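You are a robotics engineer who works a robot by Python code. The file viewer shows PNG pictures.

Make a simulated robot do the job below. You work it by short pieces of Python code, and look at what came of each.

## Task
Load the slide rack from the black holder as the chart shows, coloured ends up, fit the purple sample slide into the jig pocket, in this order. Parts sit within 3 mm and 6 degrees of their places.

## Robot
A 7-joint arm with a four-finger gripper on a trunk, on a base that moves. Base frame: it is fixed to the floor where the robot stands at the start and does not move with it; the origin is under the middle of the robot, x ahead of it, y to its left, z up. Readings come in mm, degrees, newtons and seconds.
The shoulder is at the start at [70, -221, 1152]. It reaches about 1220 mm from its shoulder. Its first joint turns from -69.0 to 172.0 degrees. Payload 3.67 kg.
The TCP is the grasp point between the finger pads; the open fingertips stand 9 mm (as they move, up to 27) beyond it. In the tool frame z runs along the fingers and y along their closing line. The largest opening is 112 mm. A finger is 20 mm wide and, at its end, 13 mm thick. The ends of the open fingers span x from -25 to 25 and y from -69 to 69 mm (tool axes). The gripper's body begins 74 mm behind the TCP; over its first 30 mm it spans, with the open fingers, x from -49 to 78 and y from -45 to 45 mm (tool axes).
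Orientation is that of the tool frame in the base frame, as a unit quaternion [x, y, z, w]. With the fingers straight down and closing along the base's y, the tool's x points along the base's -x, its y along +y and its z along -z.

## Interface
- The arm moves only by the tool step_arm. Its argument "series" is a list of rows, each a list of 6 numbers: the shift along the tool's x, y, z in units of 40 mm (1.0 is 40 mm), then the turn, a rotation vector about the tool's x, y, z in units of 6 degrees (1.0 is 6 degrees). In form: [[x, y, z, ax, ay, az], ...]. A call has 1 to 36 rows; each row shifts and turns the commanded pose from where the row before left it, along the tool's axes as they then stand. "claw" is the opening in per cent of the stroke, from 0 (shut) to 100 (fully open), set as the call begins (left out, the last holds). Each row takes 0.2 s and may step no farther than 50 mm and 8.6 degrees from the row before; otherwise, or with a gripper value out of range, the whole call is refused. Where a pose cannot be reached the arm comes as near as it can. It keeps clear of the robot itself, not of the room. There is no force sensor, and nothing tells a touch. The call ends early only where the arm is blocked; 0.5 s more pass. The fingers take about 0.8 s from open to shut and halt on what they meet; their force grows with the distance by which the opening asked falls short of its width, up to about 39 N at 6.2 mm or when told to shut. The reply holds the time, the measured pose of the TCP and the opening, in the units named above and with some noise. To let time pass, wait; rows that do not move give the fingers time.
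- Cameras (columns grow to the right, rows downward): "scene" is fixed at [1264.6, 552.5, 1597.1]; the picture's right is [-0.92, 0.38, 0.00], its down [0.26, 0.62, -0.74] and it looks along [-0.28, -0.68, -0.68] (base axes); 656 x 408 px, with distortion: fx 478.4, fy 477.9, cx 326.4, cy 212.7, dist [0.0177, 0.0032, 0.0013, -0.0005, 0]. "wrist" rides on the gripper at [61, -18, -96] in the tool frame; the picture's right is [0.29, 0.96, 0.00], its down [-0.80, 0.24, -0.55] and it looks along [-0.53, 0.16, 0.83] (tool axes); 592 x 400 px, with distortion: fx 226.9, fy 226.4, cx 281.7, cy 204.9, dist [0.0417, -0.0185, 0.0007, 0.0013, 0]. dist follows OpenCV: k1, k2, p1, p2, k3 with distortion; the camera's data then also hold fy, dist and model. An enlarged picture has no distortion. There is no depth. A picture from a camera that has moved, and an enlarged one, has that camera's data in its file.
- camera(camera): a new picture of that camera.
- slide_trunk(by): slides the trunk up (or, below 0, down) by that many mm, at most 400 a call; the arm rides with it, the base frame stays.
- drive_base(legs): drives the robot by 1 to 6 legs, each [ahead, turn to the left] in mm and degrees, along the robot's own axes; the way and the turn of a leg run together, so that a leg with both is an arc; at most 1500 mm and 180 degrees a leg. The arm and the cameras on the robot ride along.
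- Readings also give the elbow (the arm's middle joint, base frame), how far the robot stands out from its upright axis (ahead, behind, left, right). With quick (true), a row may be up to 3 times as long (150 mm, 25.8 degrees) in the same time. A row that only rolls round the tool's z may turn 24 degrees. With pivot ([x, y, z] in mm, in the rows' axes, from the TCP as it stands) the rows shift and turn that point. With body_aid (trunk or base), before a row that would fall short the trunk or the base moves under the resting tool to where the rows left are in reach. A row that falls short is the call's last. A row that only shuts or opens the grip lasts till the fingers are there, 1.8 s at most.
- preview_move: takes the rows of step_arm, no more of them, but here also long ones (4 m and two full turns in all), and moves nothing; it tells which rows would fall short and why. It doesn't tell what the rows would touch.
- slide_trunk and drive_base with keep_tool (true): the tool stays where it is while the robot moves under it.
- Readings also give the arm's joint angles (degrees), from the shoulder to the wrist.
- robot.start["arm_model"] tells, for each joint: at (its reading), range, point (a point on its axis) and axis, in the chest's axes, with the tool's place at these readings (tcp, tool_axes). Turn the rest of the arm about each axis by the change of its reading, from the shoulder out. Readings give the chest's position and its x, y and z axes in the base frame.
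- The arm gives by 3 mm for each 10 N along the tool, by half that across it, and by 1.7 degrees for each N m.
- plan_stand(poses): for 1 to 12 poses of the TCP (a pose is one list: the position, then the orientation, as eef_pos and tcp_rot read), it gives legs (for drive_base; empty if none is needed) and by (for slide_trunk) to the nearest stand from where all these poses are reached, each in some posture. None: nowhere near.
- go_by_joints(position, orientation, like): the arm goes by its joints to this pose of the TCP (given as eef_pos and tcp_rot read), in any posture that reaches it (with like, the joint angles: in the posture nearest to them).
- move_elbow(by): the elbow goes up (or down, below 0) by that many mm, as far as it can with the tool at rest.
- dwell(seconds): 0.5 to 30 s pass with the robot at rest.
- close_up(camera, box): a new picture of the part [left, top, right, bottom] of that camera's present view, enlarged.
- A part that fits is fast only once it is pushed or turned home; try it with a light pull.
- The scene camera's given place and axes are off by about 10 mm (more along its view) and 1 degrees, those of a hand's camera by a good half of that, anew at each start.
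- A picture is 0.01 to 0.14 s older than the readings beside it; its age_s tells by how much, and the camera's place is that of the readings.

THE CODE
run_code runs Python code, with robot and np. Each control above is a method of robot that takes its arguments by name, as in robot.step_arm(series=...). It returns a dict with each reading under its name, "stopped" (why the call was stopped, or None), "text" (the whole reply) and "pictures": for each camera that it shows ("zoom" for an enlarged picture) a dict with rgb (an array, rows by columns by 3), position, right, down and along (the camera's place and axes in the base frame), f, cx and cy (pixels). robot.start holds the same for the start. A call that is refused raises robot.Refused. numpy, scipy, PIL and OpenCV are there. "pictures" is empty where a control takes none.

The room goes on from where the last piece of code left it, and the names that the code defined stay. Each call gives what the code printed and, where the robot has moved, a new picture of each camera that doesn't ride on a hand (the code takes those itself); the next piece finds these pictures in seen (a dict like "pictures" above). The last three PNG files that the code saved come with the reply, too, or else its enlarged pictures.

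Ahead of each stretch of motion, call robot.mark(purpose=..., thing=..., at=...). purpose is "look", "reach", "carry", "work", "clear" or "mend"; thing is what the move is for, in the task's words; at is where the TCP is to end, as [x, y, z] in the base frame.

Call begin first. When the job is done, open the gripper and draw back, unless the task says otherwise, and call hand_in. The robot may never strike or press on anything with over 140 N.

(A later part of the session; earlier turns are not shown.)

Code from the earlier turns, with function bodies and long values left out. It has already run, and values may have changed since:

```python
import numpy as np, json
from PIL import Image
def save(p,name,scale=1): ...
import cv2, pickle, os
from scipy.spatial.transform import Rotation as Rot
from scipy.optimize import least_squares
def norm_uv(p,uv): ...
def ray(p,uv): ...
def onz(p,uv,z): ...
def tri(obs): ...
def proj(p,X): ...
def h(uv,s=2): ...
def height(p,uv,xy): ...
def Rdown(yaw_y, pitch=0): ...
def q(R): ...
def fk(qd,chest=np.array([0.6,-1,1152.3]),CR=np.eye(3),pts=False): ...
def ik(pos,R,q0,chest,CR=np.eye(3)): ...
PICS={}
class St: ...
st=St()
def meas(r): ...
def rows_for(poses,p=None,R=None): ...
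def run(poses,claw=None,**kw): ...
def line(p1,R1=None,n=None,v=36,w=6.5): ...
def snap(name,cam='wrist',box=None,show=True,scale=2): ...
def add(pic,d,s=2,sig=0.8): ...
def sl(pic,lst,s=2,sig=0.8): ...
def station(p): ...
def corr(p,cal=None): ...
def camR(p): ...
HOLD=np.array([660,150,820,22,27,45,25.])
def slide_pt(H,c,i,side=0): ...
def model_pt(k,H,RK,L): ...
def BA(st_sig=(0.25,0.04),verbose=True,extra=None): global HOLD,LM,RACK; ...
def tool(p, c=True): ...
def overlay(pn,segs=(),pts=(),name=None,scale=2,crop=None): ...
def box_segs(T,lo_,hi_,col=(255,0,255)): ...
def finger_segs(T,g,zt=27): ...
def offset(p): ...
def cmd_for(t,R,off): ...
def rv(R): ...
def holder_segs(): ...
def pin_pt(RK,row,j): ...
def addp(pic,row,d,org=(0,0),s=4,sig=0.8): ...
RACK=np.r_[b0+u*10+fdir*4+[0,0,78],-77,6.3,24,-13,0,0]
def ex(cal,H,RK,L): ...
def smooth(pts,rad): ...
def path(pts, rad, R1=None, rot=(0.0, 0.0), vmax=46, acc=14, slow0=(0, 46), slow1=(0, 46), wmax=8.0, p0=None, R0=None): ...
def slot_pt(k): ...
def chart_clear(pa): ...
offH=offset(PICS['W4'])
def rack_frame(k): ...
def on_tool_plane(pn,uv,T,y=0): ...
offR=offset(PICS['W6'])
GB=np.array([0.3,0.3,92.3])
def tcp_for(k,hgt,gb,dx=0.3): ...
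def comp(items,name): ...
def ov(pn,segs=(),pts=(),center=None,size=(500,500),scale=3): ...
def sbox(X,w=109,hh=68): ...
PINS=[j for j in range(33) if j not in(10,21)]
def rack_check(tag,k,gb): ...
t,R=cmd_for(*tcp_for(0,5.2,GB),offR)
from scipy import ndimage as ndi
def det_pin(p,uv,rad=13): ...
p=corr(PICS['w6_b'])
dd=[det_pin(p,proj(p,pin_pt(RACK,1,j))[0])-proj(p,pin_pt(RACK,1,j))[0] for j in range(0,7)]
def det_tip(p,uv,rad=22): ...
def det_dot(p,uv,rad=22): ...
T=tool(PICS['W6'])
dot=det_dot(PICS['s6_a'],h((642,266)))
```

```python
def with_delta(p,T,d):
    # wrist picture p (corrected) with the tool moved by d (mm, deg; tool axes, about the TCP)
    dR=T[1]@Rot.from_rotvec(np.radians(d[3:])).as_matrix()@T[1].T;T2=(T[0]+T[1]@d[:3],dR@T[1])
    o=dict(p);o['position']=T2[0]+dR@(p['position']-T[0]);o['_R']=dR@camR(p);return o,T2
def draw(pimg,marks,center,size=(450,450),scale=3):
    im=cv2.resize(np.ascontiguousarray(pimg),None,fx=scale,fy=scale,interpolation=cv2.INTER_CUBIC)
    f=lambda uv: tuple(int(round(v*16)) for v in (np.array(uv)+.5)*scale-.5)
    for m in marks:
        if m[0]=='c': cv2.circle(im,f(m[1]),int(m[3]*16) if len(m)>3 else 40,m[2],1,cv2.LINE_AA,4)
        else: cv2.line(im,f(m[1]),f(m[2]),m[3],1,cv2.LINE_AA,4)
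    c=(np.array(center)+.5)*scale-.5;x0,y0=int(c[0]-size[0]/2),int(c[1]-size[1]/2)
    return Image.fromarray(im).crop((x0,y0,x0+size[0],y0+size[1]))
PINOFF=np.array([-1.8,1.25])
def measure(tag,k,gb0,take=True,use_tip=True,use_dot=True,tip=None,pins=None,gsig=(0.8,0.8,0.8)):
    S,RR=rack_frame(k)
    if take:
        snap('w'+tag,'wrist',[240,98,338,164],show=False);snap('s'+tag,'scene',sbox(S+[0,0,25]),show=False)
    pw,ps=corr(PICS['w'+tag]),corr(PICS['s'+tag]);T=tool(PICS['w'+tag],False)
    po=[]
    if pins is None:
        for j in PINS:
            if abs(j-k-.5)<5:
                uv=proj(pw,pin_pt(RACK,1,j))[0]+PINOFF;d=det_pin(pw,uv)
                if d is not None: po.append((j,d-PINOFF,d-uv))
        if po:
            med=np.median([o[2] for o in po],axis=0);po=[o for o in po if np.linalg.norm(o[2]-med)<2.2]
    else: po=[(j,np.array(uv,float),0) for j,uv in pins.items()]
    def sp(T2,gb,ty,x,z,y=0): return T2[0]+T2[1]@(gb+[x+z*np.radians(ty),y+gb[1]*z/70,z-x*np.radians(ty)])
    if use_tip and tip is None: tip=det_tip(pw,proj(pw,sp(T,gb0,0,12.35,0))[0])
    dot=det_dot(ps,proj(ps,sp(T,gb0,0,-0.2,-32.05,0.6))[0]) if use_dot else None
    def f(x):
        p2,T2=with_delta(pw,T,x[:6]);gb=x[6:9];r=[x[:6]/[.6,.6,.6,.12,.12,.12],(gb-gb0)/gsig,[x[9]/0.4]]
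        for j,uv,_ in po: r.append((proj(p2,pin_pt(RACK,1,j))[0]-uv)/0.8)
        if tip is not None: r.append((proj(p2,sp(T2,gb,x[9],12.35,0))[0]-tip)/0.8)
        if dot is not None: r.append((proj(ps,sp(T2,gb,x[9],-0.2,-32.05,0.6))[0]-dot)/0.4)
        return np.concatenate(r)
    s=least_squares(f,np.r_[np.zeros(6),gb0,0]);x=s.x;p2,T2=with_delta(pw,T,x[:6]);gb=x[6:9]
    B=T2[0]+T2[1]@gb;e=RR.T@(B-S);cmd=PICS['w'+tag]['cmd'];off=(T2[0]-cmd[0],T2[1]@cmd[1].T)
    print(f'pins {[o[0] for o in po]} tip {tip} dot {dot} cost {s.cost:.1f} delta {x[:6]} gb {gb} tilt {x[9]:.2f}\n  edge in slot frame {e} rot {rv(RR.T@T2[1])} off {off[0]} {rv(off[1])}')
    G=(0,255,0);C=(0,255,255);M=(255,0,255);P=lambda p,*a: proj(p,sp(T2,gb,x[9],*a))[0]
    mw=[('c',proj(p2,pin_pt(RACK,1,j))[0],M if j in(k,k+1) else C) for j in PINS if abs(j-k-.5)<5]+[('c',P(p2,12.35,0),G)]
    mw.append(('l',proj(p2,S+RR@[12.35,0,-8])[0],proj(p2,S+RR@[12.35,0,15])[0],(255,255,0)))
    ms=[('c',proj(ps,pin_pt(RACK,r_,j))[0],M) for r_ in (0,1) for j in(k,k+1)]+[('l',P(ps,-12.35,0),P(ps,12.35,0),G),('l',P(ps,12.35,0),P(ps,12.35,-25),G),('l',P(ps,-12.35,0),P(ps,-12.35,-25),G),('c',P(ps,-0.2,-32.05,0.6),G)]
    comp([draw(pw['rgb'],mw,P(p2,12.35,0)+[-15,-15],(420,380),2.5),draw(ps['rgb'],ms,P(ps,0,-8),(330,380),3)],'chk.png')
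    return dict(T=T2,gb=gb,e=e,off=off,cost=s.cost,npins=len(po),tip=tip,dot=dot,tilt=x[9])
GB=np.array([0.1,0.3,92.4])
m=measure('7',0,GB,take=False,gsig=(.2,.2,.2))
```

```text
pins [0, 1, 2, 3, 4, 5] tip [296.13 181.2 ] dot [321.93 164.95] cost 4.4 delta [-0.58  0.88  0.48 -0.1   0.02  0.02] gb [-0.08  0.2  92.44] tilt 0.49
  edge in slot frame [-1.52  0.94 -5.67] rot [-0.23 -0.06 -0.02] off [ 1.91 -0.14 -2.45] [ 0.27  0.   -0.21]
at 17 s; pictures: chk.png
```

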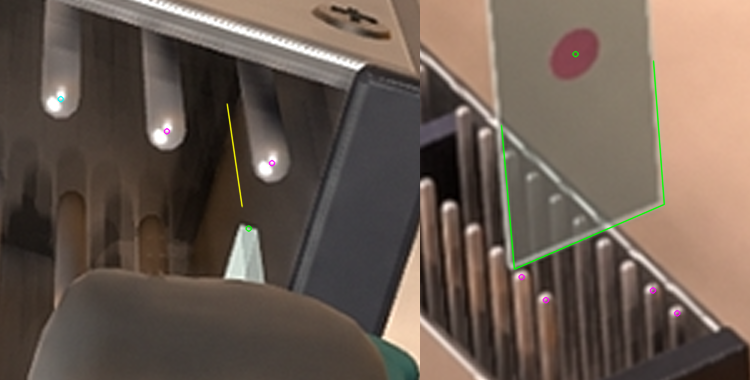

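```python
def insert_poses(m,k,depths,dx=0.3):
    # depths: lower edge below the pin tips' level for each row; the sideways correction comes in the first row
    out=[]
    for d in depths:
        out.append(cmd_for(*tcp_for(k,-d,m['gb'],dx),m['off']))
    return out
GB=m['gb']
r=run(insert_poses(m,0,[-4.5,-1,4,8,9.5]))
m8=measure('8',0,GB,gsig=(.3,.5,.3))
```

```text
t 18.9 n 5 pos [ 962.9 -394.3  910. ] err [-1.45 -0.8  -1.33] rot err [ 0.63 -0.07 -0.06] gap 1.4 stopped None q [153.9, 62.2, 2.4, 102.4, -68.2, -60.8, 16.8]
pins [1, 2, 3, 4, 5] tip [295.47 181.2 ] dot [330.97 208.88] cost 0.5 delta [-0.42 -0.17 -0.06  0.01 -0.03  0.01] gb [-0.11  0.12 92.44] tilt -0.03
  edge in slot frame [ 1.5  -0.56  9.48] rot [-0.24 -0.19 -0.05] off [ 0.6  -1.31 -2.42] [ 0.54 -0.13 -0.16]
at 19 s; pictures: scene, chk.png
```

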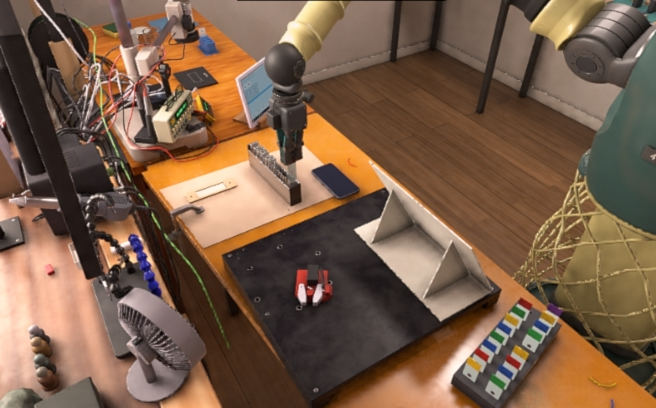

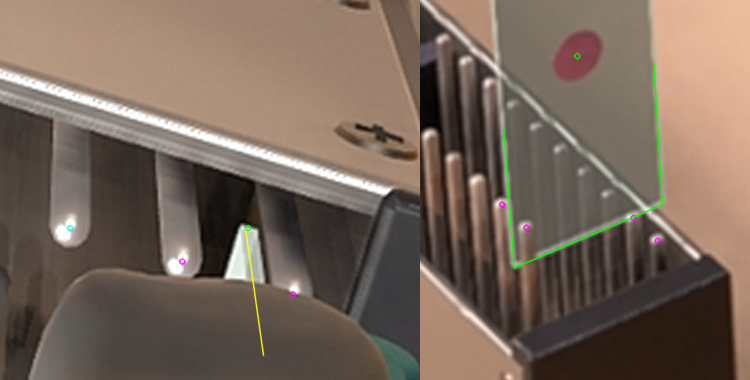

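```python
S,RR=rack_frame(0)
shift=RR@np.array([-0.8,0.3,0])
p0=st.p.copy()
r=run([(p0+shift+[0,0,-d],st.R) for d in (1.5,4,7,10,12)])
m9=measure('9',0,m8['gb'],gsig=(.3,.5,.3))
```

```text
t 20.4 n 5 pos [ 963.1 -393.7  896.3] err [-1.96 -0.67 -3.03] rot err [ 0.5   0.03 -0.06] gap 1.4 stopped None q [152.4, 62.1, 2.5, 102.4, -68.5, -59.4, 17.0]
pins [2, 3, 4, 5] tip [295.47 182.2 ] dot [332.75 233.95] cost 0.3 delta [ 0.12  0.29  0.02 -0.02  0.01 -0.  ] gb [-0.22  0.15 92.42] tilt -0.01
  edge in slot frame [ 1.08  0.28 21.9 ] rot [-0.25 -0.18 -0.07] off [ 0.02 -0.94 -2.87] [ 0.56 -0.12 -0.14]
at 20 s; pictures: scene, chk.png
```

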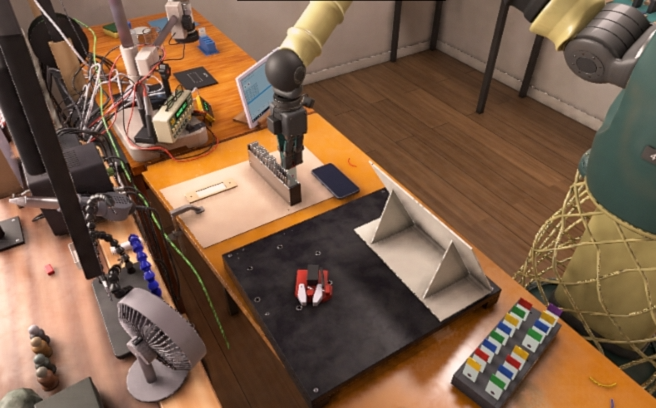

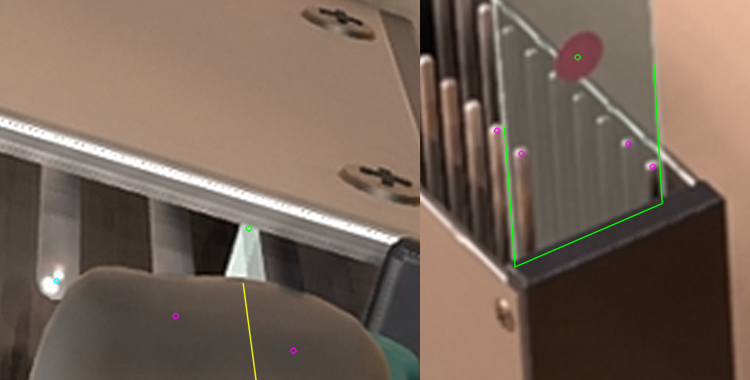

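```python
p0=st.p.copy();dz=62.7-m9['e'][2];shift=RR@np.array([-0.6,-0.1,0])
r=run([(p0+shift*min(1,2*u)+[0,0,-dz*u],st.R) for u in (0.15,0.42,0.7,0.9,1)])
p=snap('w10','wrist',[200,90,340,200],show=False);T=tool(p);print(RR.T@(T[0]+T[1]@m9['gb']-S),offset(p)[0])
snap('s10','scene',sbox(S+[0,0,0]),show=False)
pts=[pin_pt(RACK,r_,j) for r_ in(0,1) for j in PINS if j<9]
comp([ov('w10',[],pts,None,scale=1),ov('s10',finger_segs(T,1.4),pts,S,(500,400),3)],'chk.png')
```

```text
t 21.6 n 5 pos [ 963.1 -392.1  857.2] err [-2.57  0.9  -1.33] rot err [ 0.5   0.03 -0.06] gap 1.4 stopped None q [147.5, 62.2, 3.7, 101.9, -69.8, -55.9, 17.7]
[ 0.53  1.88 62.49] [-0.25  0.77 -2.66]
at 22 s; pictures: scene, chk.png
```

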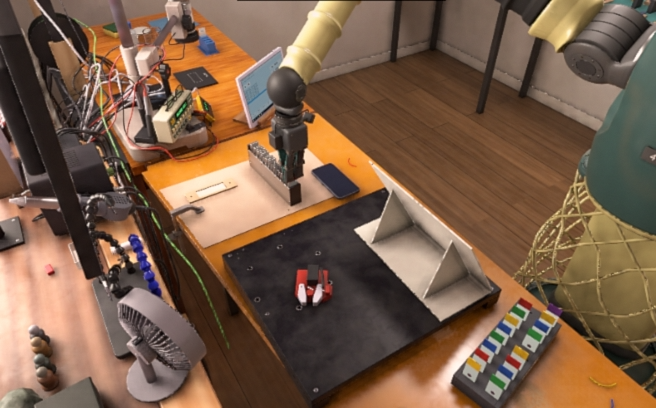

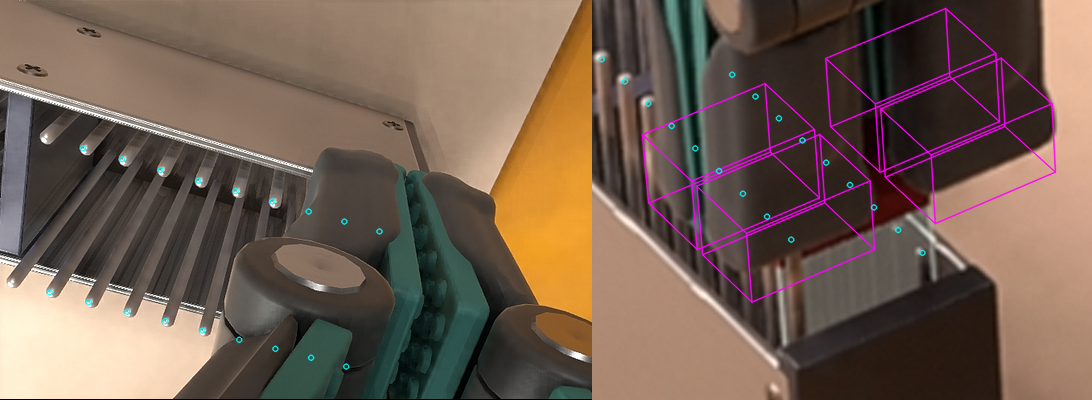

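```python
robot.mark(purpose='clear',thing='red slide in the slide rack',at=(T[0]+[0,0,60]).tolist())
r=run([(st.p,st.R)],claw=10)
snap('s11','scene',sbox(S+[0,0,0]),show=False)
p=snap('w11','wrist',[200,90,340,200],show=False);print(offset(p)[0])
comp([ov('w11',[],pts,None,scale=1),ov('s11',[],[],S,(500,400),3)],'chk.png')
```

```text
t 22.4 n 1 pos [ 963.6 -391.8  857. ] err [-2.07  1.2  -1.53] rot err [ 0.25  0.23 -0.17] gap 10.9 stopped None q [147.2, 61.8, 3.7, 101.8, -69.7, -56.0, 17.9]
[ 0.5   0.92 -2.76]
at 22 s; pictures: scene, chk.png
```

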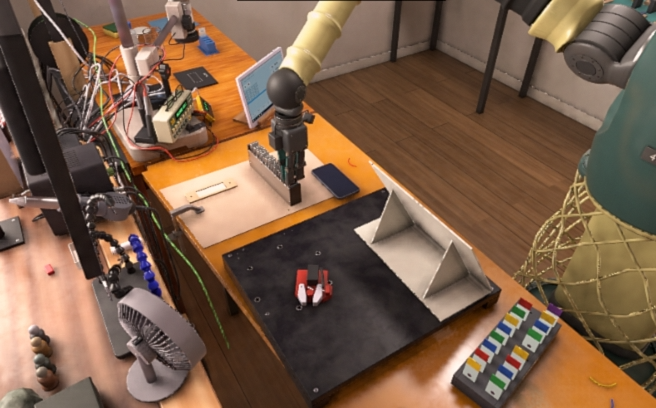

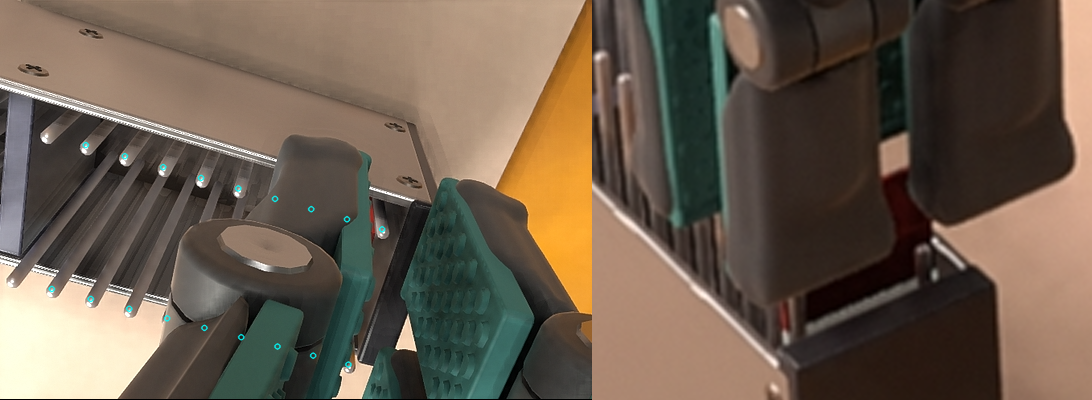

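```python
PLAN=[(0,'red',(1,4)),(1,'red',(1,6)),(2,'yellow',(1,5)),(3,'green',(1,8)),(4,'blue',(1,7)),(5,'blue',(0,6)),(6,'green',(0,5)),(7,'yellow',(0,8)),(8,'red',(0,7)),
      (11,'yellow',(0,3)),(12,'green',(1,3)),(13,'blue',(0,4)),(14,'red',(0,1)),(15,'yellow',(1,1)),(29,'blue',(1,2)),(30,'green',(0,2))]
def slotname(k): return f'left bay slot {k+1}' if k<10 else f'middle bay slot {k-10}' if k<21 else f'right bay slot {k-21}'
DEPTH=18.0
def to_holder(n,claw=10):
    k,col,(c,i)=PLAN[n];P=slide_pt(HOLD,c,i)+[0,0,DEPTH];RH=Rdown(HOLD[3]);t,R=cmd_for(P,RH,offH)
    up=st.p+[0,0,70];via=[max(935,t[0]+70),max(205,t[1]-15),950]
    pa=path([up,[975,-150,965],via,t+[0,0,85],t],[(40,90),120,120,(90,50)],R,rot=(40,70),slow1=(18,12))
    assert len(pa)<=36 and chart_clear(pa)>70,(len(pa),chart_clear(pa))
    robot.mark(purpose='reach',thing=f'{col} slide in the black holder',at=P.tolist())
    r=run(pa,claw=claw)
    p=snap(f'g{n}','wrist',[200,100,360,240],show=False);T=tool(p)
    print('grasp err (tool axes)',RH.T@(T[0]-P),'rot',rv(RH.T@T[1]),'off',offset(p)[0],rv(offset(p)[1]))
    return p,RH.T@(T[0]-P)
def rack_view(tag,k,size=(420,400)):
    S=slot_pt(k);snap('r'+tag,'scene',sbox(S+[0,0,-5]),show=False)
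    return ov('r'+tag,[],[],S+[0,0,-10],size,3)
offH=(np.array([-1.2,0.2,-0.4]),offH[1])
p,e=to_holder(1)
comp([ov('g1',holder_segs(),[],None,scale=1),rack_view('0',0)],'chk.png')
```

```text
t 27.6 n 23 pos [784.7 237.2 846.9] err [-1.03  0.99  1.68] rot err [ 0.19  0.11 -0.16] gap 10.9 stopped None q [133.8, -8.0, 25.6, 111.4, -29.9, -26.5, 134.3]
grasp err (tool axes) [-0.26  1.75 -0.99] rot [0.14 0.14 0.07] off [0.52 0.62 0.59] [ 0.05  0.17 -0.16]
at 28 s; pictures: scene, chk.png
```

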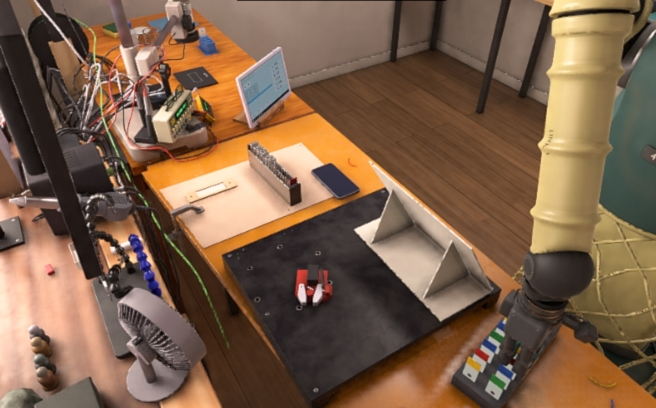

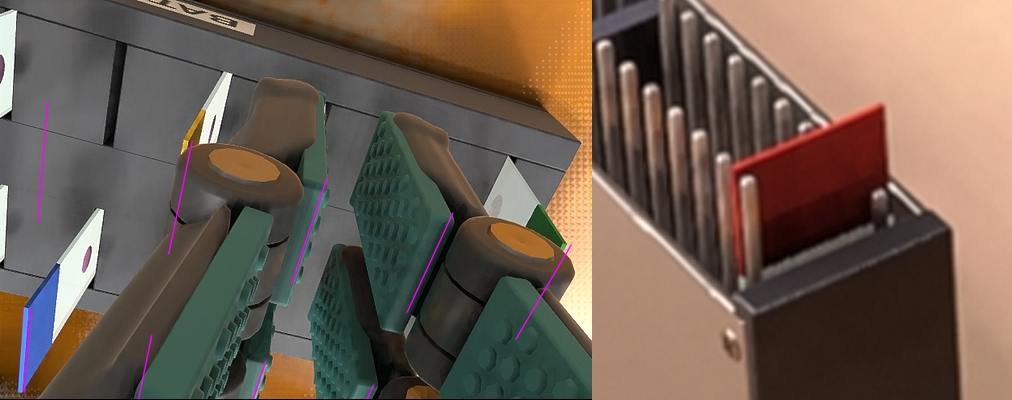

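```python
offH=(offset(p)[0]+[0.25,0.1,0],offset(p)[1])
def grip(n,e=None):
    k,col,(c,i)=PLAN[n];RH=Rdown(HOLD[3])
    if e is not None: run([(st.p-RH@e,st.R)])
    r=run([(st.p,st.R)],claw=0)
    p=snap(f'gg{n}','wrist',[200,100,360,240],show=False);T=tool(p)
    top=T[1].T@(slide_pt(HOLD,c,i)-T[0]);print('slide top in tool frame',top)
    assert 0.5<r['finger_gap']<3
    return np.array([top[0],0.15,top[2]+75.5])
def to_rack(n,gb,hgt=5.2):
    k,col,(c,i)=PLAN[n];tg,RR=tcp_for(k,hgt,gb);t,R=cmd_for(tg,RR,offR)
    via=[max(935,st.p[0]+70),max(205,st.p[1]-15),978]
    pa=path([st.p+[0,0,133],via,[975,-150,985],t+[0,0,58],t],[(45,60),120,120,(70,42)],R,rot=(100,60),slow0=(30,16),slow1=(14,8))
    assert len(pa)<=36 and chart_clear(pa)>70,(len(pa),chart_clear(pa))
    robot.mark(purpose='carry',thing=f'{col} slide to the slide rack, {slotname(k)}',at=(slot_pt(k)+[0,0,30]).tolist())
    run(pa)
    return measure(f'c{n}',k,gb)
offR=(np.array([1.2,-0.7,-2.5]),Rot.from_rotvec(np.radians([0.4,-0.06,-0.18])).as_matrix())
gb=grip(1,e+[0,0.2,0])
m=to_rack(1,gb)
```

```text
t 29.0 n 1 pos [782.5 235.4 843.7] err [-1.33 -0.32 -0.53] rot err [ 0.03  0.08 -0.16] gap 10.9 stopped None q [133.9, -8.2, 25.5, 111.7, -29.9, -26.1, 134.5]
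t 29.5 n 1 pos [782.6 237.3 845.5] err [-1.23  1.58  1.27] rot err [ 0.22 -0.05 -0.16] gap 1.2 stopped None q [133.9, -8.2, 25.5, 111.7, -29.9, -26.0, 134.5]
slide top in tool frame [-0.37  0.06 15.86]
t 35.7 n 26 pos [ 965.3 -398.8  923.2] err [-0.84  0.4  -1.8 ] rot err [ 0.13  0.26 -0.14] gap 1.2 stopped None q [154.8, 64.1, 4.3, 102.0, -70.0, -64.4, 17.4]
pins [0, 1, 2, 3, 4, 5, 6] tip [292.63 163.2 ] dot [329.27 184.94] cost 28.7 delta [-0.97 -1.1   0.73 -0.08  0.13  0.1 ] gb [ 1.76 -0.99 92.95] tilt 1.48
  edge in slot frame [ 3.04 -0.97 -3.14] rot [0.09 0.32 0.06] off [ 1.04 -0.41 -2.98] [ 0.24  0.23 -0.24]
at 36 s; pictures: scene, chk.png
```

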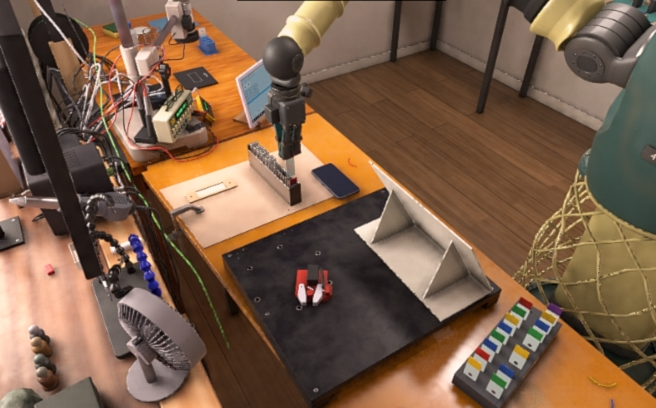

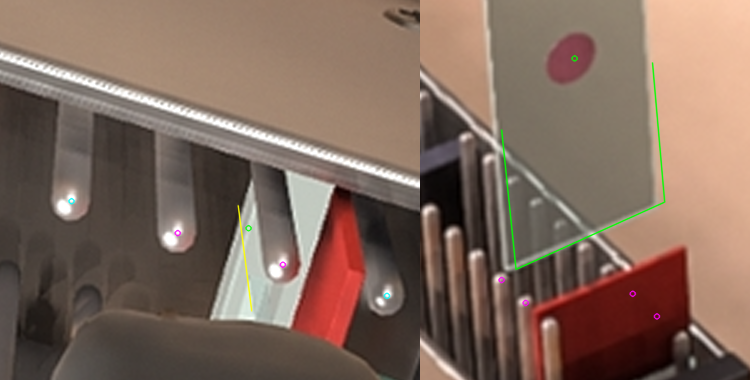

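```python
m=measure('c1',1,gb,take=False,use_tip=False,gsig=(1,.2,1))
def tipview(tag,m):
    pw=corr(PICS['w'+tag]);T=tool(PICS['w'+tag],False)
    uv=proj(pw,T[0]+T[1]@(m['gb']+[12.35,0,0]))[0];print('predicted tip',uv)
    a=pw['rgb'][165:205,276:316].astype(float);a=np.clip((a-150)*255/100,0,255).astype(np.uint8)
    im=cv2.resize(a,None,fx=9.5,fy=9.5,interpolation=cv2.INTER_CUBIC)
    cv2.circle(im,tuple(int(v) for v in (uv-[276,165]+.5)*9.5),3,(255,0,0),1,cv2.LINE_AA)
    return Image.fromarray(im)
comp(['chk.png',tipview('c1',m)],'chk.png')
```

```text
pins [0, 1, 2, 3, 4, 5, 6] tip None dot [329.27 184.94] cost 3.9 delta [-0.56 -0.82  0.57  0.06 -0.04  0.06] gb [-0.41  0.16 92.1 ] tilt 0.00
  edge in slot frame [ 0.99  0.24 -4.13] rot [0.22 0.14 0.02] off [ 0.58 -0.23 -2.82] [ 0.15  0.03 -0.2 ]
predicted tip [295.29 184.14]
at 36 s; pictures: chk.png
```

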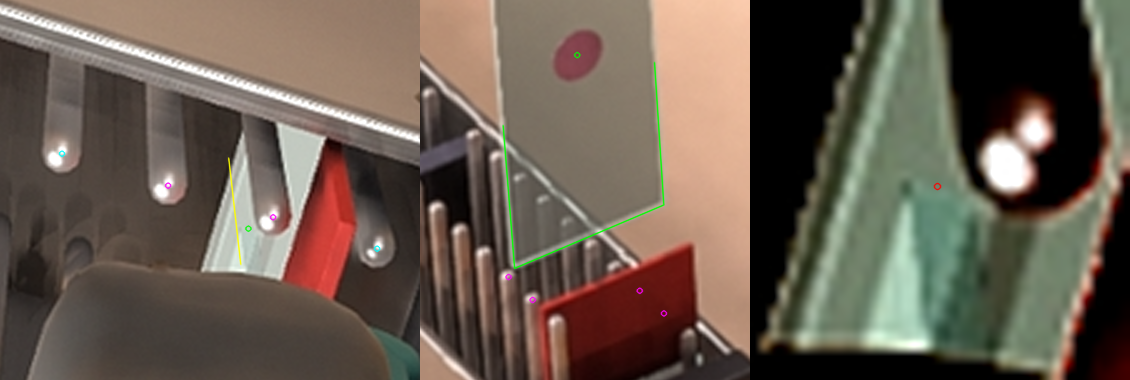

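```python
HIST=[]
def enter(n,m,bias=(0.2,-0.1)):
    k=PLAN[n][0];S,RR=rack_frame(k);e=m['e'];p0=st.p.copy()
    assert abs(e[0])<4 and abs(e[1])<3 and -9<e[2]<-2,e
    sh=RR@np.array([bias[0]-e[0],bias[1]-e[1],0])
    first=min(e[2]+1.5,-2.5)
    run([(p0+sh+[0,0,-(d-e[2])],st.R) for d in (first,0.5,6,12,17,20)])
    m2=measure(f'e{n}',k,m['gb'],use_tip=False,gsig=(.3,.2,.3))
    HIST.append((n,'c',m['e'],m['off'][0]));HIST.append((n,'e',m2['e'],m2['off'][0]))
    return m2
def seat(n,m2,drift=(0,0.8)):
    k,col,_=PLAN[n];S,RR=rack_frame(k);e=m2['e'];p0=st.p.copy()
    assert abs(e[2]-20)<1.6 and abs(e[0])<2 and abs(e[1])<1.8 and m2['cost']<12,(e,m2['cost'])
    dz=(m2['T'][0][2]-27)-(RACK[2]+1.15+1.6)
    sh=RR@np.array([-0.6*(e[0]-0.2)-drift[0],-0.8*e[1]-drift[1],0])
    run([(p0+sh*min(1,1.3*u)+[0,0,-dz*u],st.R) for u in (0.15,0.42,0.7,0.9,1)])
    p=snap(f'd{n}','wrist',[200,90,340,200],show=False);T=tool(p);e3=RR.T@(T[0]+T[1]@m2['gb']-S)
    print('seated: edge',e3,'tips above pins',T[0][2]-27-RACK[2]-1.15);HIST.append((n,'d',e3,offset(p)[0]))
    assert abs(T[0][2]-27-RACK[2]-1.15-1.6)<2.2
    robot.mark(purpose='clear',thing=f'{col} slide in the slide rack',at=(T[0]+[0,0,60]).tolist())
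    run([(st.p,st.R)],claw=10)
m2=enter(1,m)
seat(1,m2)
DEPTH=18.5
p,e=to_holder(2)
comp(['chk.png',rack_view('1',1,(380,380))],'chk.png')
```

```text
t 38.1 n 6 pos [ 965.8 -399.5  898.8] err [-1.19 -0.13 -2.07] rot err [ 0.15  0.14 -0.14] gap 1.2 stopped None q [152.1, 63.9, 4.4, 101.8, -70.5, -61.8, 17.4]
pins [3, 4, 5, 6] tip None dot [331.86 233.22] cost 1.7 delta [ 0.33  0.04  0.84  0.01  0.01 -0.01] gb [-0.34  0.22 92.3 ] tilt -0.07
  edge in slot frame [ 0.7  -0.18 21.  ] rot [0.36 0.12 0.01] off [ 0.11 -0.24 -3.63] [ 0.02 -0.02 -0.19]
t 39.4 n 5 pos [ 965.2 -398.9  856.8] err [-2.23  1.04 -2.52] rot err [ 0.02  0.24 -0.14] gap 1.2 stopped None q [147.1, 64.0, 5.3, 101.2, -71.7, -58.1, 17.9]
seated: edge [ 1.59 -1.98 62.69] tips above pins 1.466595071632446
t 40.1 n 1 pos [ 965.7 -400.5  856.4] err [-1.73 -0.56 -2.92] rot err [ 0.15  0.14 -0.14] gap 10.7 stopped None q [147.2, 64.0, 5.2, 101.3, -71.7, -58.1, 17.9]
t 45.4 n 24 pos [758.1 226.  845. ] err [-1.59  0.07  0.27] rot err [ 0.27  0.29 -0.23] gap 10.7 stopped None q [135.1, -7.9, 26.2, 115.3, -32.8, -24.2, 138.2]
grasp err (tool axes) [-1.55 -2.78  2.34] rot [0.12 0.07 0.02] off [-1.23 -1.76 -1.75] [ 0.07  0.31 -0.19]
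at 45 s; pictures: scene, chk.png
```

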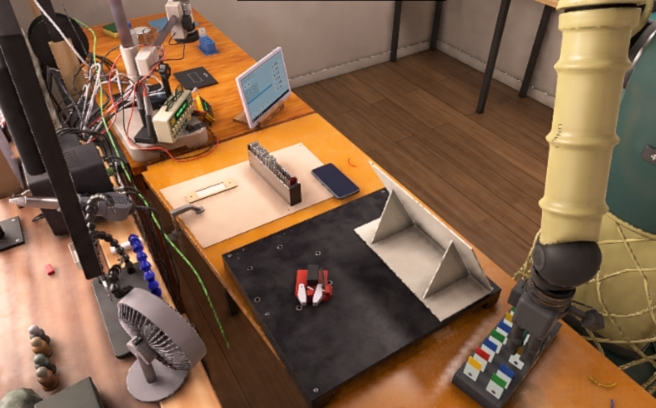

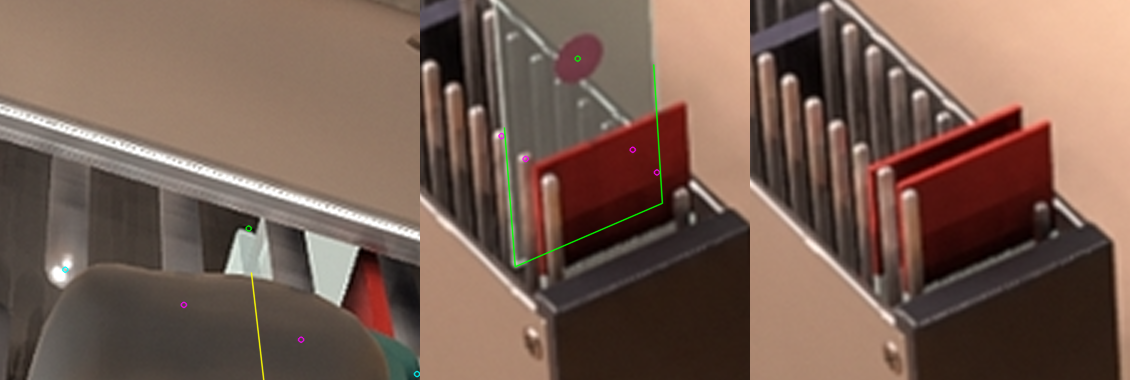

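```python
COL={(c,i):col for _,col,(c,i) in PLAN};COL[(1,0)]='purple'
def colmask(rgb,col):
    hsv=cv2.cvtColor(np.ascontiguousarray(rgb),cv2.COLOR_RGB2HSV).astype(float);H,S_,V=hsv[...,0]*2,hsv[...,1]/255,hsv[...,2]
    rng=dict(red=(-15,10),yellow=(39,56),green=(105,145),blue=(205,235),purple=(260,300))[col]
    Hh=np.where(H>330,H-360,H)
    return (Hh>rng[0])&(Hh<rng[1])&(S_>0.45)&(V>35)
def hand_mask(p):
    # the gripper's outline in the plain wrist picture (2x coordinates), opening about 11 mm
    poly=np.array([(0,800),(0,770),(230,540),(360,495),(465,360),(470,310),(510,292),(530,250),(585,255),(590,330),(565,420),(548,470),(535,520),(500,545),(480,590),(600,600),(570,520),(566,400),(596,340),(620,272),(675,285),(690,345),(750,365),(765,410),(860,545),(900,610),(1184,740),(1184,800)])/2.
    n=norm_uv(PICS['W3'],poly);uv=n*p['f']+[p['cx'],p['cy']];m=np.zeros(p['rgb'].shape[:2],np.uint8)
    cv2.fillPoly(m,[uv.round().astype(np.int32)],1);return m>0
def locate_holder(pn,left,show=True):
    p=corr(PICS[pn]);T=tool(PICS[pn],False);RH=Rdown(HOLD[3]);hm=ndi.binary_dilation(hand_mask(p),iterations=3)
    masks={c:ndi.gaussian_filter(colmask(p['rgb'],c).astype(float),0.8) for c in set(COL.values())}
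    def hull(pp,ci):
        c0=slide_pt(HOLD,*ci);V=np.array([c0+RH@[x,y,z] for x in(-12.45,12.45) for y in(-.62,.62) for z in(0,19.3)]);return V,proj(pp,V)
    d=np.zeros(6)
    for it,rad in enumerate((14,6,3)):
        p2,T2=with_delta(p,T,d);obs=[]
        for ci in left:
            V,uv=hull(p2,ci);idx=cv2.convexHull(uv.astype(np.float32),returnPoints=False).ravel();cen=uv.mean(0)
            for a,b in zip(idx,np.roll(idx,-1)):
                L=np.linalg.norm(uv[b]-uv[a])
                if L<12 or (a%2==1 and b%2==1): continue
                nrm=np.array([uv[b,1]-uv[a,1],uv[a,0]-uv[b,0]])/L;nrm*=np.sign(np.dot(nrm,uv[a]-cen))
                for u in np.linspace(.2,.8,max(2,int(L/8))):
                    X=V[a]+(V[b]-V[a])*u;c=proj(p2,X)[0];ts=np.arange(-rad,rad+.01,.25);xy=c+ts[:,None]*nrm
                    if xy.min()<2 or xy[:,0].max()>589 or xy[:,1].max()>397 or hm[xy[:,1].astype(int),xy[:,0].astype(int)].any(): continue
                    pr=ndi.map_coordinates(masks[COL[ci]],[xy[:,1],xy[:,0]],order=1);cr=np.nonzero((pr[:-1]>=.5)&(pr[1:]<.5))[0]
                    if len(cr)==1: obs.append((X,c+nrm*(ts[cr[0]]+.125),nrm))
        if len(obs)<6: print('too few edges',len(obs));break
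        XX=np.array([o[0] for o in obs]);UU=np.array([o[1] for o in obs]);NN=np.array([o[2] for o in obs])
        f=lambda x: np.r_[x/[1,1,1,.13,.13,.13],((proj(with_delta(p,T,x)[0],XX)-UU)*NN).sum(1)/1.2]
        s=least_squares(f,d,loss='soft_l1');d=s.x
    p2,T2=with_delta(p,T,d)
    if show:
        mk=[('l',*proj(p2,[slide_pt(HOLD,*ci,-1),slide_pt(HOLD,*ci,1)]),(255,0,255)) for ci in left]
        draw(p['rgb'],mk,(296,200),(592,400),1).save('hold.png')
    cmd=PICS[pn]['cmd'];off=(T2[0]-cmd[0],T2[1]@cmd[1].T)
    print(pn,'edges',len(obs),'rms',round(float(np.sqrt((s.fun[6:]**2).mean())*1.2),2) if len(obs)>=6 else None,'delta',d,'off',off[0],rv(off[1]))
    return T2,off
def remaining(n): return [ci for _,_,ci in PLAN[n:]]+[(1,0)]
for pn,n in (('w4_b',0),('w5_a',0),('g1',1),('gg1',1),('g2',2)):
    T2,off=locate_holder(pn,remaining(n));k,col,ci=PLAN[n];print('   slide top in tool frame',T2[1].T@(slide_pt(HOLD,*ci)-T2[0]))
snap('g2w','wrist',[60,70,480,300],show=False);T2,off=locate_holder('g2w',remaining(2));print(T2[1].T@(slide_pt(HOLD,*ci)-T2[0]))
comp(['hold.png'],'chk.png');os.remove('hold.png')
```

```text
w4_b edges 96 rms 0.95 delta [ 0.22 -0.01  1.1   0.54 -0.02  0.09] off [-1.45  0.47 -1.31] [-0.26  0.49 -0.19]
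   slide top in tool frame [-0.66 -0.17 15.88]
w5_a edges 41 rms 0.99 delta [ 0.26 -0.34  1.17  0.03  0.01 -0.06] off [-1.13  0.13 -1.55] [-0.1  -0.09 -0.13]
   slide top in tool frame [-0.21 -0.5  15.63]
g1 edges 30 rms 0.88 delta [ 0.71  0.51  0.06  0.03  0.01 -0.2 ] off [0.72 1.47 0.53] [0.05 0.2  0.03]
   slide top in tool frame [-0.5  -2.2  18.94]
gg1 edges 22 rms 0.59 delta [ 0.37  0.99 -0.64  0.01  0.   -0.01] off [ 1.3   1.72 -0.92] [-0.02  0.   -0.15]
   slide top in tool frame [-0.73 -0.93 16.5 ]
too few edges 0
g2 edges 0 rms None delta [0. 0. 0. 0. 0. 0.] off [-1.23 -1.76 -1.75] [ 0.07  0.31 -0.19]
   slide top in tool frame [ 1.53  2.82 16.16]
g2w edges 86 rms 0.75 delta [ 1.09  4.8  -3.02 -0.17 -0.01  0.12] off [2.82 1.05 1.26] [ 0.12  0.15 -0.31]
[ 0.44 -2.04 19.18]
at 45 s; pictures: chk.png
```

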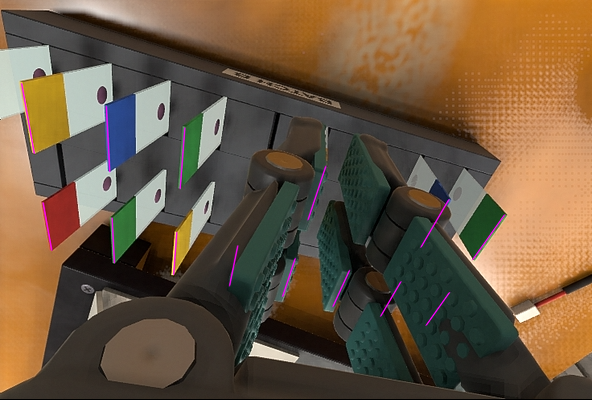

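```python
print(PICS['g2']['position'],PICS['g2w']['position'],PICS['g2']['age_s'])
print(st.r['text'])
snap('sh2','scene',[455,325,564,393],show=False)
overlay('sh2',holder_segs()+finger_segs(T2,10.7),name='a.png')
r=st.r;print('fk',fk(r['joint angles'],np.array(r['chest position']),np.array(r['chest axes']).T)[0],'visual',T2[0],'cam',tool(PICS['g2'])[0],'cmd',st.p)
```

```text
[719.1 273.9 939.1] [719.1 273.9 939.1] 0.032
clock: 45.4
eef_pos: [758.1, 226.0, 845.0]
tcp_rot: [0.559, 0.829, 0.001, -0.002]
finger_gap: 10.7
joint angles: [135.1, -7.9, 26.2, 115.3, -32.8, -24.2, 138.2]
elbow: [662.5, 19.3, 1490.4]
joints allow a turn about the tool's z of: [50.0, -340.0]
trunk travel left (down, up): [-600.0, 240.0]
robot x, y, heading: [192.6, 24.9, 15.6]
stands out: [668.0, 280.0, 300.0, 300.0]
chest position: [190.7, 24.9, 1152.0]
chest axes: [[0.9633, 0.2685, -0.0001], [-0.2685, 0.9633, 0.0003], [0.0002, -0.0002, 1.0]]
fk [759.09 224.73 845.9 ] visual [762.5  226.98 846.  ] cam [758.46 224.16 842.99] cmd [759.69 225.93 844.73]
at 45 s; pictures: a.png
```

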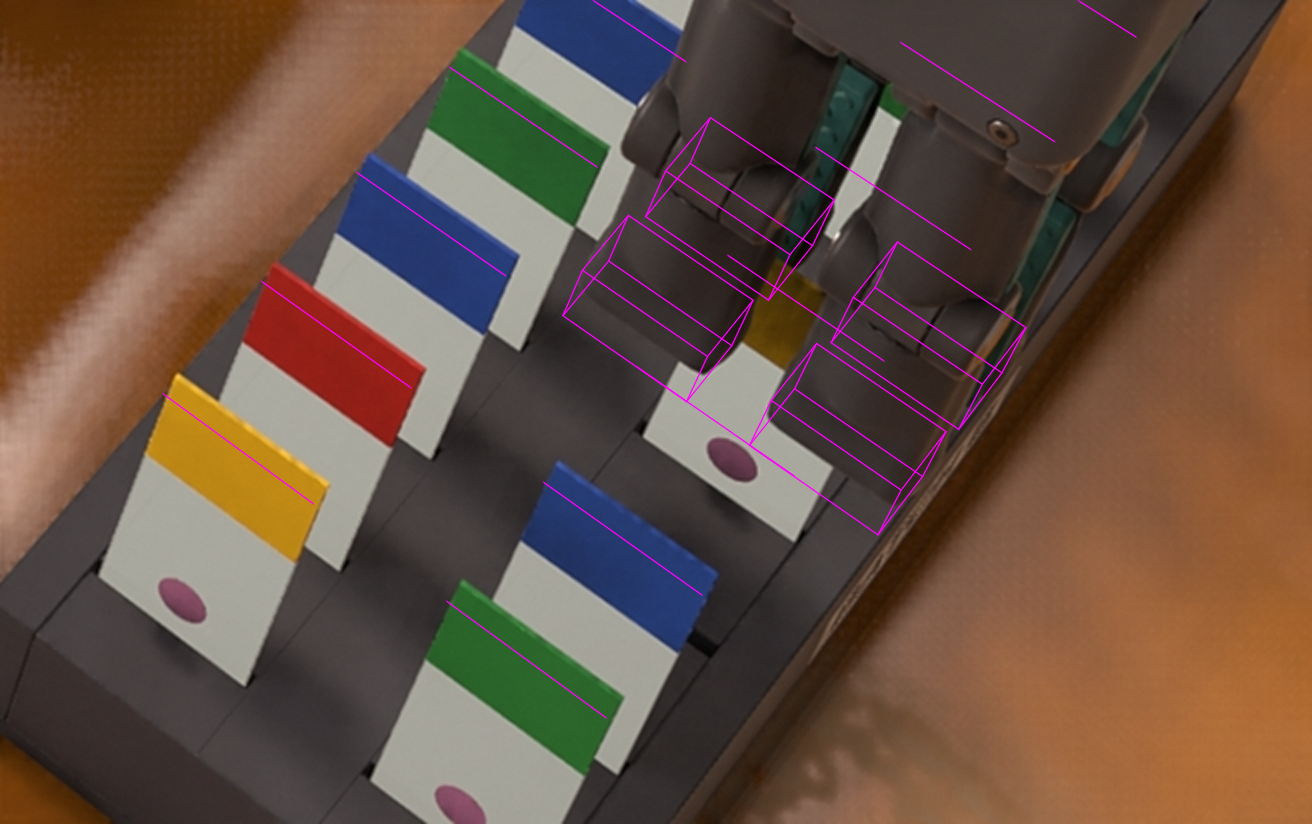

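```python
import glob
fs=sorted(glob.glob('*scene*.png')+glob.glob('*/*scene*.png'));print(fs)
ref=PICS['S0']['rgb'][350:400,452:500].astype(np.float32).mean(2)
for f in fs:
    a=np.array(Image.open(f).convert('RGB')).astype(np.float32)
    if a.shape[:2]!=(408,656): continue
    b=a[350:400,452:500].mean(2);W=np.eye(2,3,dtype=np.float32)
    try:
        cc,W=cv2.findTransformECC(ref,b,W,cv2.MOTION_TRANSLATION,(3,100,1e-5),None,3);print(f,round(cc,3),W[:,2])
    except Exception as ex_: print(f,'fail')
```

```text
['pics/000_scene.png', 'pics/001_scene.png', 'pics/009_scene.png', 'pics/023_scene.png', 'pics/032_scene.png', 'pics/039_scene.png', 'pics/052_scene.png', 'pics/060_scene.png', 'pics/068_scene.png', 'pics/073_scene.png', 'pics/083_scene.png', 'pics/089_scene.png', 'pics/093_scene.png', 'pics/097_scene.png', 'pics/101_scene.png', 'pics/105_scene.png', 'pics/112_scene.png', 'pics/122_scene.png']
pics/000_scene.png 1.0 [-0.    0.01]
pics/001_scene.png 1.0 [0.   0.01]
pics/009_scene.png 1.0 [0. 0.]
pics/023_scene.png 1.0 [0.   0.01]
pics/032_scene.png 0.558 [-0.04  0.15]
pics/039_scene.png 0.811 [-0.28  0.06]
pics/052_scene.png 0.952 [-0.21 -0.01]
pics/060_scene.png 0.98 [-0.16 -0.05]
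pics/068_scene.png 0.981 [-0.13 -0.06]
pics/073_scene.png 0.988 [ 0.46 -0.66]
pics/083_scene.png 0.987 [ 0.46 -0.69]
pics/089_scene.png 0.987 [ 0.46 -0.66]
pics/093_scene.png 0.988 [ 0.46 -0.66]
pics/097_scene.png 0.987 [ 0.46 -0.67]
pics/101_scene.png 0.988 [ 0.46 -0.67]
pics/105_scene.png 0.813 [ 0.17 -0.61]
pics/112_scene.png 0.975 [ 1.29 -1.44]
pics/122_scene.png 0.812 [ 0.96 -1.44]
at 45 s; pictures: none, as the robot has not moved
```

```python
HOLD0=HOLD.copy()
def hull_obs(p,H,left,rad,bad=None):
    RH=Rdown(H[3]);obs=[];masks={c:ndi.gaussian_filter(colmask(p['rgb'],c).astype(float),0.8) for c in set(COL[ci] for ci in left)};hh,ww=p['rgb'].shape[:2]
    for ci in left:
        for x in np.linspace(-9,9,7):   # top edge
            loc=np.array([x,-.62,0]);X=slide_pt(H,*ci)+RH@loc;c=proj(p,X)[0];t=proj(p,X+RH[:,0])[0]-c;nrm=np.array([t[1],-t[0]])/np.linalg.norm(t);nrm*=-np.sign(nrm[1]);obs.append((ci,loc,c,nrm))
        for sx in (-1,1):
            for z in (4,8,12):
                loc=np.array([sx*12.45,-.62*sx,z]);X=slide_pt(H,*ci)+RH@loc;c=proj(p,X)[0];t=proj(p,X+RH[:,2])[0]-c;nrm=np.array([t[1],-t[0]])/np.linalg.norm(t);nrm*=sx*np.sign(nrm[0]);obs.append((ci,loc,c,nrm))
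    out=[]
    for ci,loc,c,nrm in obs:
        ts=np.arange(-rad,rad+.01,.25);xy=c+ts[:,None]*nrm
        if xy.min()<2 or xy[:,0].max()>ww-3 or xy[:,1].max()>hh-3: continue
        pr=ndi.map_coordinates(masks[COL[ci]],[xy[:,1],xy[:,0]],order=1);cr=np.nonzero((pr[:-1]>=.5)&(pr[1:]<.5))[0]
        if len(cr)==1: out.append((ci,loc,c+nrm*(ts[cr[0]]+.125),nrm))
    return out
def fit_holder(pns,left,H0=None):
    H=(HOLD if H0 is None else H0).copy();ps=[corr(PICS[n]) for n in pns]
    def mk(x):
        H2=HOLD0.copy();c=slide_pt(HOLD0,.5,4);H2[3]+=x[2];H2[:3]+=c-slide_pt(H2,.5,4)+Rdown(HOLD0[3])@[x[0],x[1],0];return H2
    d=Rdown(HOLD0[3]).T@(slide_pt(H,.5,4)-slide_pt(HOLD0,.5,4));x=np.array([d[0],d[1],H[3]-HOLD0[3]])
    for rad in (16,6,3):
        O=[hull_obs(p,mk(x),left,rad) for p in ps]
        def f(x):
            H2=mk(x);RH=Rdown(H2[3])
            return np.concatenate([((proj(p,[slide_pt(H2,*o[0])+RH@o[1] for o in ob])-[o[2] for o in ob])*[o[3] for o in ob]).sum(1) for p,ob in zip(ps,O) if ob]+[x*[.01,.01,.3]])
        s=least_squares(f,x,loss='soft_l1',f_scale=.6);x=s.x
    cis=[o[0] for ob in O for o in ob];lean={ci:round(float(np.median([r_ for r_,o in zip(s.fun,[o for ob in O for o in ob]) if o[0]==ci and o[1][2]==0] or [np.nan])),1) for ci in left if ci in cis}
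    print('holder shift (across, along, yaw)',x,'edges',len(cis),'rms',round(float(np.sqrt((s.fun**2).mean())),2),'top residuals',[v for v in lean.values()])
    return mk(x),x
_,xb=fit_holder(['s_h1','s_h2'],remaining(0))
H_,x_=fit_holder(['sh2'],[(0,8),(0,7),(0,6),(0,5),(1,7),(1,8)])
```

```text
holder shift (across, along, yaw) [-0.2   0.38 -0.04] edges 269 rms 0.69 top residuals [-0.1, -0.4, -0.6, 0.9, 0.4, 0.4, 1.1, -0.4, -0.4, -0.4, 0.9, 0.4, 0.1, -0.6, 0.1, 0.6, 0.1]
holder shift (across, along, yaw) [-0.64 -3.75  0.27] edges 78 rms 0.66 top residuals [-0.4, -0.2, 0.1, 0.8, -0.4, 0.6]
at 45 s; pictures: none, as the robot has not moved
```

```python
def hold_from(x):
    H2=HOLD0.copy();c=slide_pt(HOLD0,.5,4);H2[3]+=x[2];H2[:3]+=c-slide_pt(H2,.5,4)+Rdown(HOLD0[3])@[x[0],x[1],0];return H2
HOLD=hold_from(x_-xb)
T2,off=locate_holder('g2w',remaining(2));ci=PLAN[2][2];top=T2[1].T@(slide_pt(HOLD,*ci)-T2[0]);print('top',top)
RH=Rdown(HOLD[3])
WB=[60,70,480,300]
def where(tag,n,left):
    snap(tag,'wrist',WB,show=False);T2,off=locate_holder(tag,left);top=T2[1].T@(slide_pt(HOLD,*PLAN[n][2])-T2[0]);print('   slot top in tool frame',top,'rot',rv(Rdown(HOLD[3]).T@T2[1]));return T2,off,top
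run([(st.p+RH@[0,top[1],0],st.R)])
run([(st.p,st.R)],claw=0)
T2,off,top=where('gg2',2,remaining(3))
gb=np.array([top[0],0.15,top[2]+75.5])
robot.mark(purpose='carry',thing='yellow slide to the slide rack, left bay slot 3',at=(slot_pt(2)+[0,0,30]).tolist())
p0=st.p.copy()
run([(p0+RH@[0,min(1.0,d/8),-d],st.R) for d in (3,8,14,21,28,33)])
T3_,off3,top3=where('gl2',2,remaining(3))
snap('sh3','scene',[455,325,564,393],show=False)
H_,x2_=fit_holder(['sh3'],[(0,8),(0,7),(0,6),(0,5),(1,7),(1,8)])
comp(['hold.png'],'chk.png');os.remove('hold.png')
```

```text
g2w edges 86 rms 0.76 delta [ 0.71  0.64 -3.04 -0.13  0.01 -0.08] off [-0.89 -0.87  1.29] [ 0.12  0.19 -0.11]
top [ 0.52 -2.12 19.2 ]
t 46.0 n 1 pos [755.5 224.8 845.4] err [-2.22 -0.32  0.67] rot err [ 0.27  0.29 -0.23] gap 10.7 stopped None q [135.2, -8.1, 26.3, 115.6, -32.8, -24.0, 138.3]
t 47.3 n 1 pos [755.1 224.3 845.2] err [-2.62 -0.82  0.47] rot err [0.3  0.14 0.02] gap 1.2 stopped None q [135.3, -8.2, 26.2, 115.7, -32.8, -23.7, 138.3]
gg2 edges 84 rms 0.72 delta [ 1.58  2.24 -1.97 -0.08 -0.03  0.13] off [0.36 0.34 0.6 ] [ 0.16 -0.   -0.12]
   slot top in tool frame [-0.1  -1.68 18.51] rot [-0.2   0.04  0.27]
t 48.8 n 6 pos [756.6 224.6 878.2] err [-2.05 -0.9   0.47] rot err [0.2  0.2  0.02] gap 1.2 stopped None q [137.9, -5.9, 27.9, 116.1, -32.3, -27.2, 137.7]
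gl2 edges 82 rms 0.87 delta [ 0.82  2.15 -2.32  0.01  0.02  0.02] off [ 1.02 -0.2   0.89] [ 0.16  0.34 -0.15]
   slot top in tool frame [ 0.51 -2.92 51.81] rot [0.12 0.17 0.3 ]
holder shift (across, along, yaw) [-0.76 -5.85  0.36] edges 78 rms 0.64 top residuals [-0.4, -0.4, 0.1, 0.6, -0.6, 0.9]
at 49 s; pictures: scene, chk.png
```

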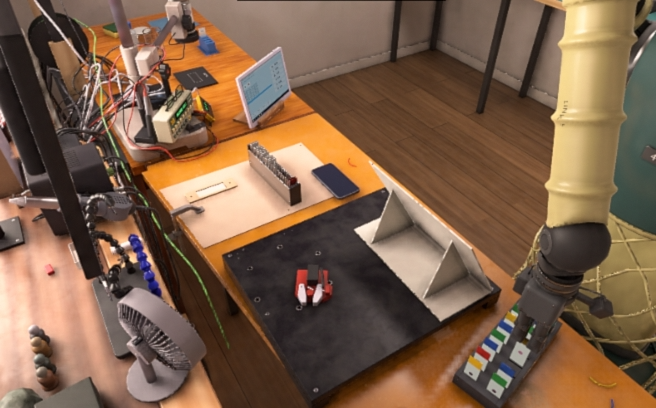

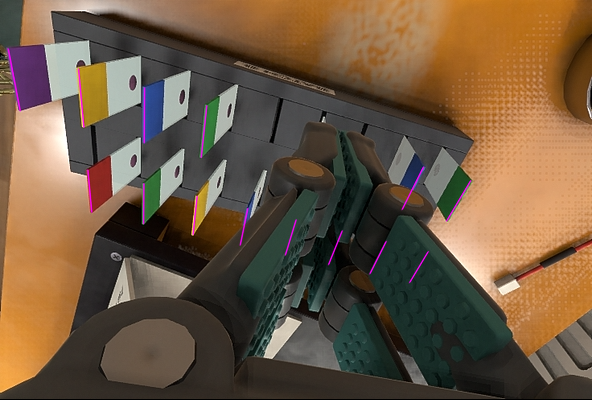

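```python
RH0=Rdown(HOLD0[3])
def inH(pn,uv,ci,z=777.5): return RH0.T@(onz(corr(PICS[pn]),h(uv),z)-slide_pt(HOLD0,*ci))
print('empty slot',[inH('w3_a',uv,(0,0)).round(2).tolist() for uv in [(420,429),(434,431),(428,568),(414,565)]])
print('empty slot',[inH('w2_a',uv,(0,0)).round(2).tolist() for uv in [(378,98),(587,150),(582,174),(372,123)]])
print('slide far face at slot level',[inH('w3_a',uv,ci).round(2).tolist() for uv,ci in [((448,155),(1,0)),((614,206),(1,1)),((774,255),(1,2)),((925,301),(1,3)),((583,473),(0,1))]])
print('slide near face at slot level',[inH('w3_b',uv,ci).round(2).tolist() for uv,ci in [((306,141),(1,6)),((541,216),(1,7)),((769,289),(1,8))]])
```

```text
empty slot [[13.03, 1.88, 49.32], [13.37, 4.26, 49.32], [-13.53, 4.42, 49.32], [-13.66, 1.89, 49.32]]
empty slot [[-13.1, 1.86, 49.32], [13.55, 2.13, 49.32], [13.68, 4.43, 49.32], [-13.18, 4.26, 49.32]]
slide far face at slot level [[13.01, 4.26, 49.32], [13.11, 4.23, 49.32], [13.22, 4.31, 49.32], [13.37, 3.91, 49.32], [13.2, 4.27, 49.32]]
slide near face at slot level [[12.88, 2.02, 49.32], [12.7, 1.94, 49.32], [12.5, 2.08, 49.32]]
at 49 s; pictures: none, as the robot has not moved
```

```python
HOLD=hold_from(x2_-xb)
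LEAN=3.1
def holder_update(n):
    global HOLD
    left=remaining(n);pns=[]
    near=[ci for ci in left if ci[1]<=4];far=[ci for ci in left if ci[1]>4]
    snap('hs_a','scene',[470,288,579,356],show=False);pns.append('hs_a')
    if far: snap('hs_b','scene',[445,335,554,403],show=False);pns.append('hs_b')
    H_,x_=fit_holder(pns,left);HOLD=hold_from(x_-xb)
def to_rack(n,gb,hgt=5.2,lifted=0):
    k,col,(c,i)=PLAN[n];tg,RR=tcp_for(k,hgt,gb);t,R=cmd_for(tg,RR,offR)
    via=[max(935,st.p[0]+70),max(205,st.p[1]-15),978]
    pa=path([st.p+[0,0,133-lifted],via,[975,-150,985],t+[0,0,58],t],[(45,60),120,120,(70,42)],R,rot=(100-lifted,60),slow0=(max(0,28-lifted),13),slow1=(14,8))
    assert len(pa)<=36 and chart_clear(pa)>70,(len(pa),chart_clear(pa))
    robot.mark(purpose='carry',thing=f'{col} slide to the slide rack, {slotname(k)}',at=(slot_pt(k)+[0,0,30]).tolist())
    run(pa)
    m=measure(f'c{n}',k,gb,use_tip=False,gsig=(1,.2,1))
    comp(['chk.png',tipview(f'c{n}',m)],'chk.png')
    return m
offR=(np.array([0.7,-0.3,-2.8]),Rot.from_rotvec(np.radians([0.2,0.05,-0.19])).as_matrix())
m=to_rack(2,gb,lifted=33)
holder_update(3)
```

```text
t 54.7 n 24 pos [ 965.6 -404.8  926.2] err [-2.69  0.99 -1.75] rot err [0.16 0.39 0.08] gap 1.2 stopped None q [155.2, 66.3, 5.9, 101.4, -71.4, -66.9, 16.9]
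pins [2, 3, 4, 5, 6, 7] tip None dot [330.91 178.82] cost 1.5 delta [-0.68 -0.15 -0.21  0.01 -0.06 -0.01] gb [ 0.1   0.14 93.25] tilt -0.02
  edge in slot frame [ 2.06  0.72 -6.74] rot [ 0.11  0.16 -0.23] off [-0.76  0.31 -2.02] [0.05 0.18 0.04]
predicted tip [295.94 178.09]
holder shift (across, along, yaw) [-0.67 -5.79  0.28] edges 210 rms 0.76 top residuals [0.9, -0.6, 0.1, 0.9, -0.4, -0.4, -0.9, 0.4, 0.1, 0.6, -0.4, 0.1, 1.1, -0.6]
at 55 s; pictures: scene, chk.png
```

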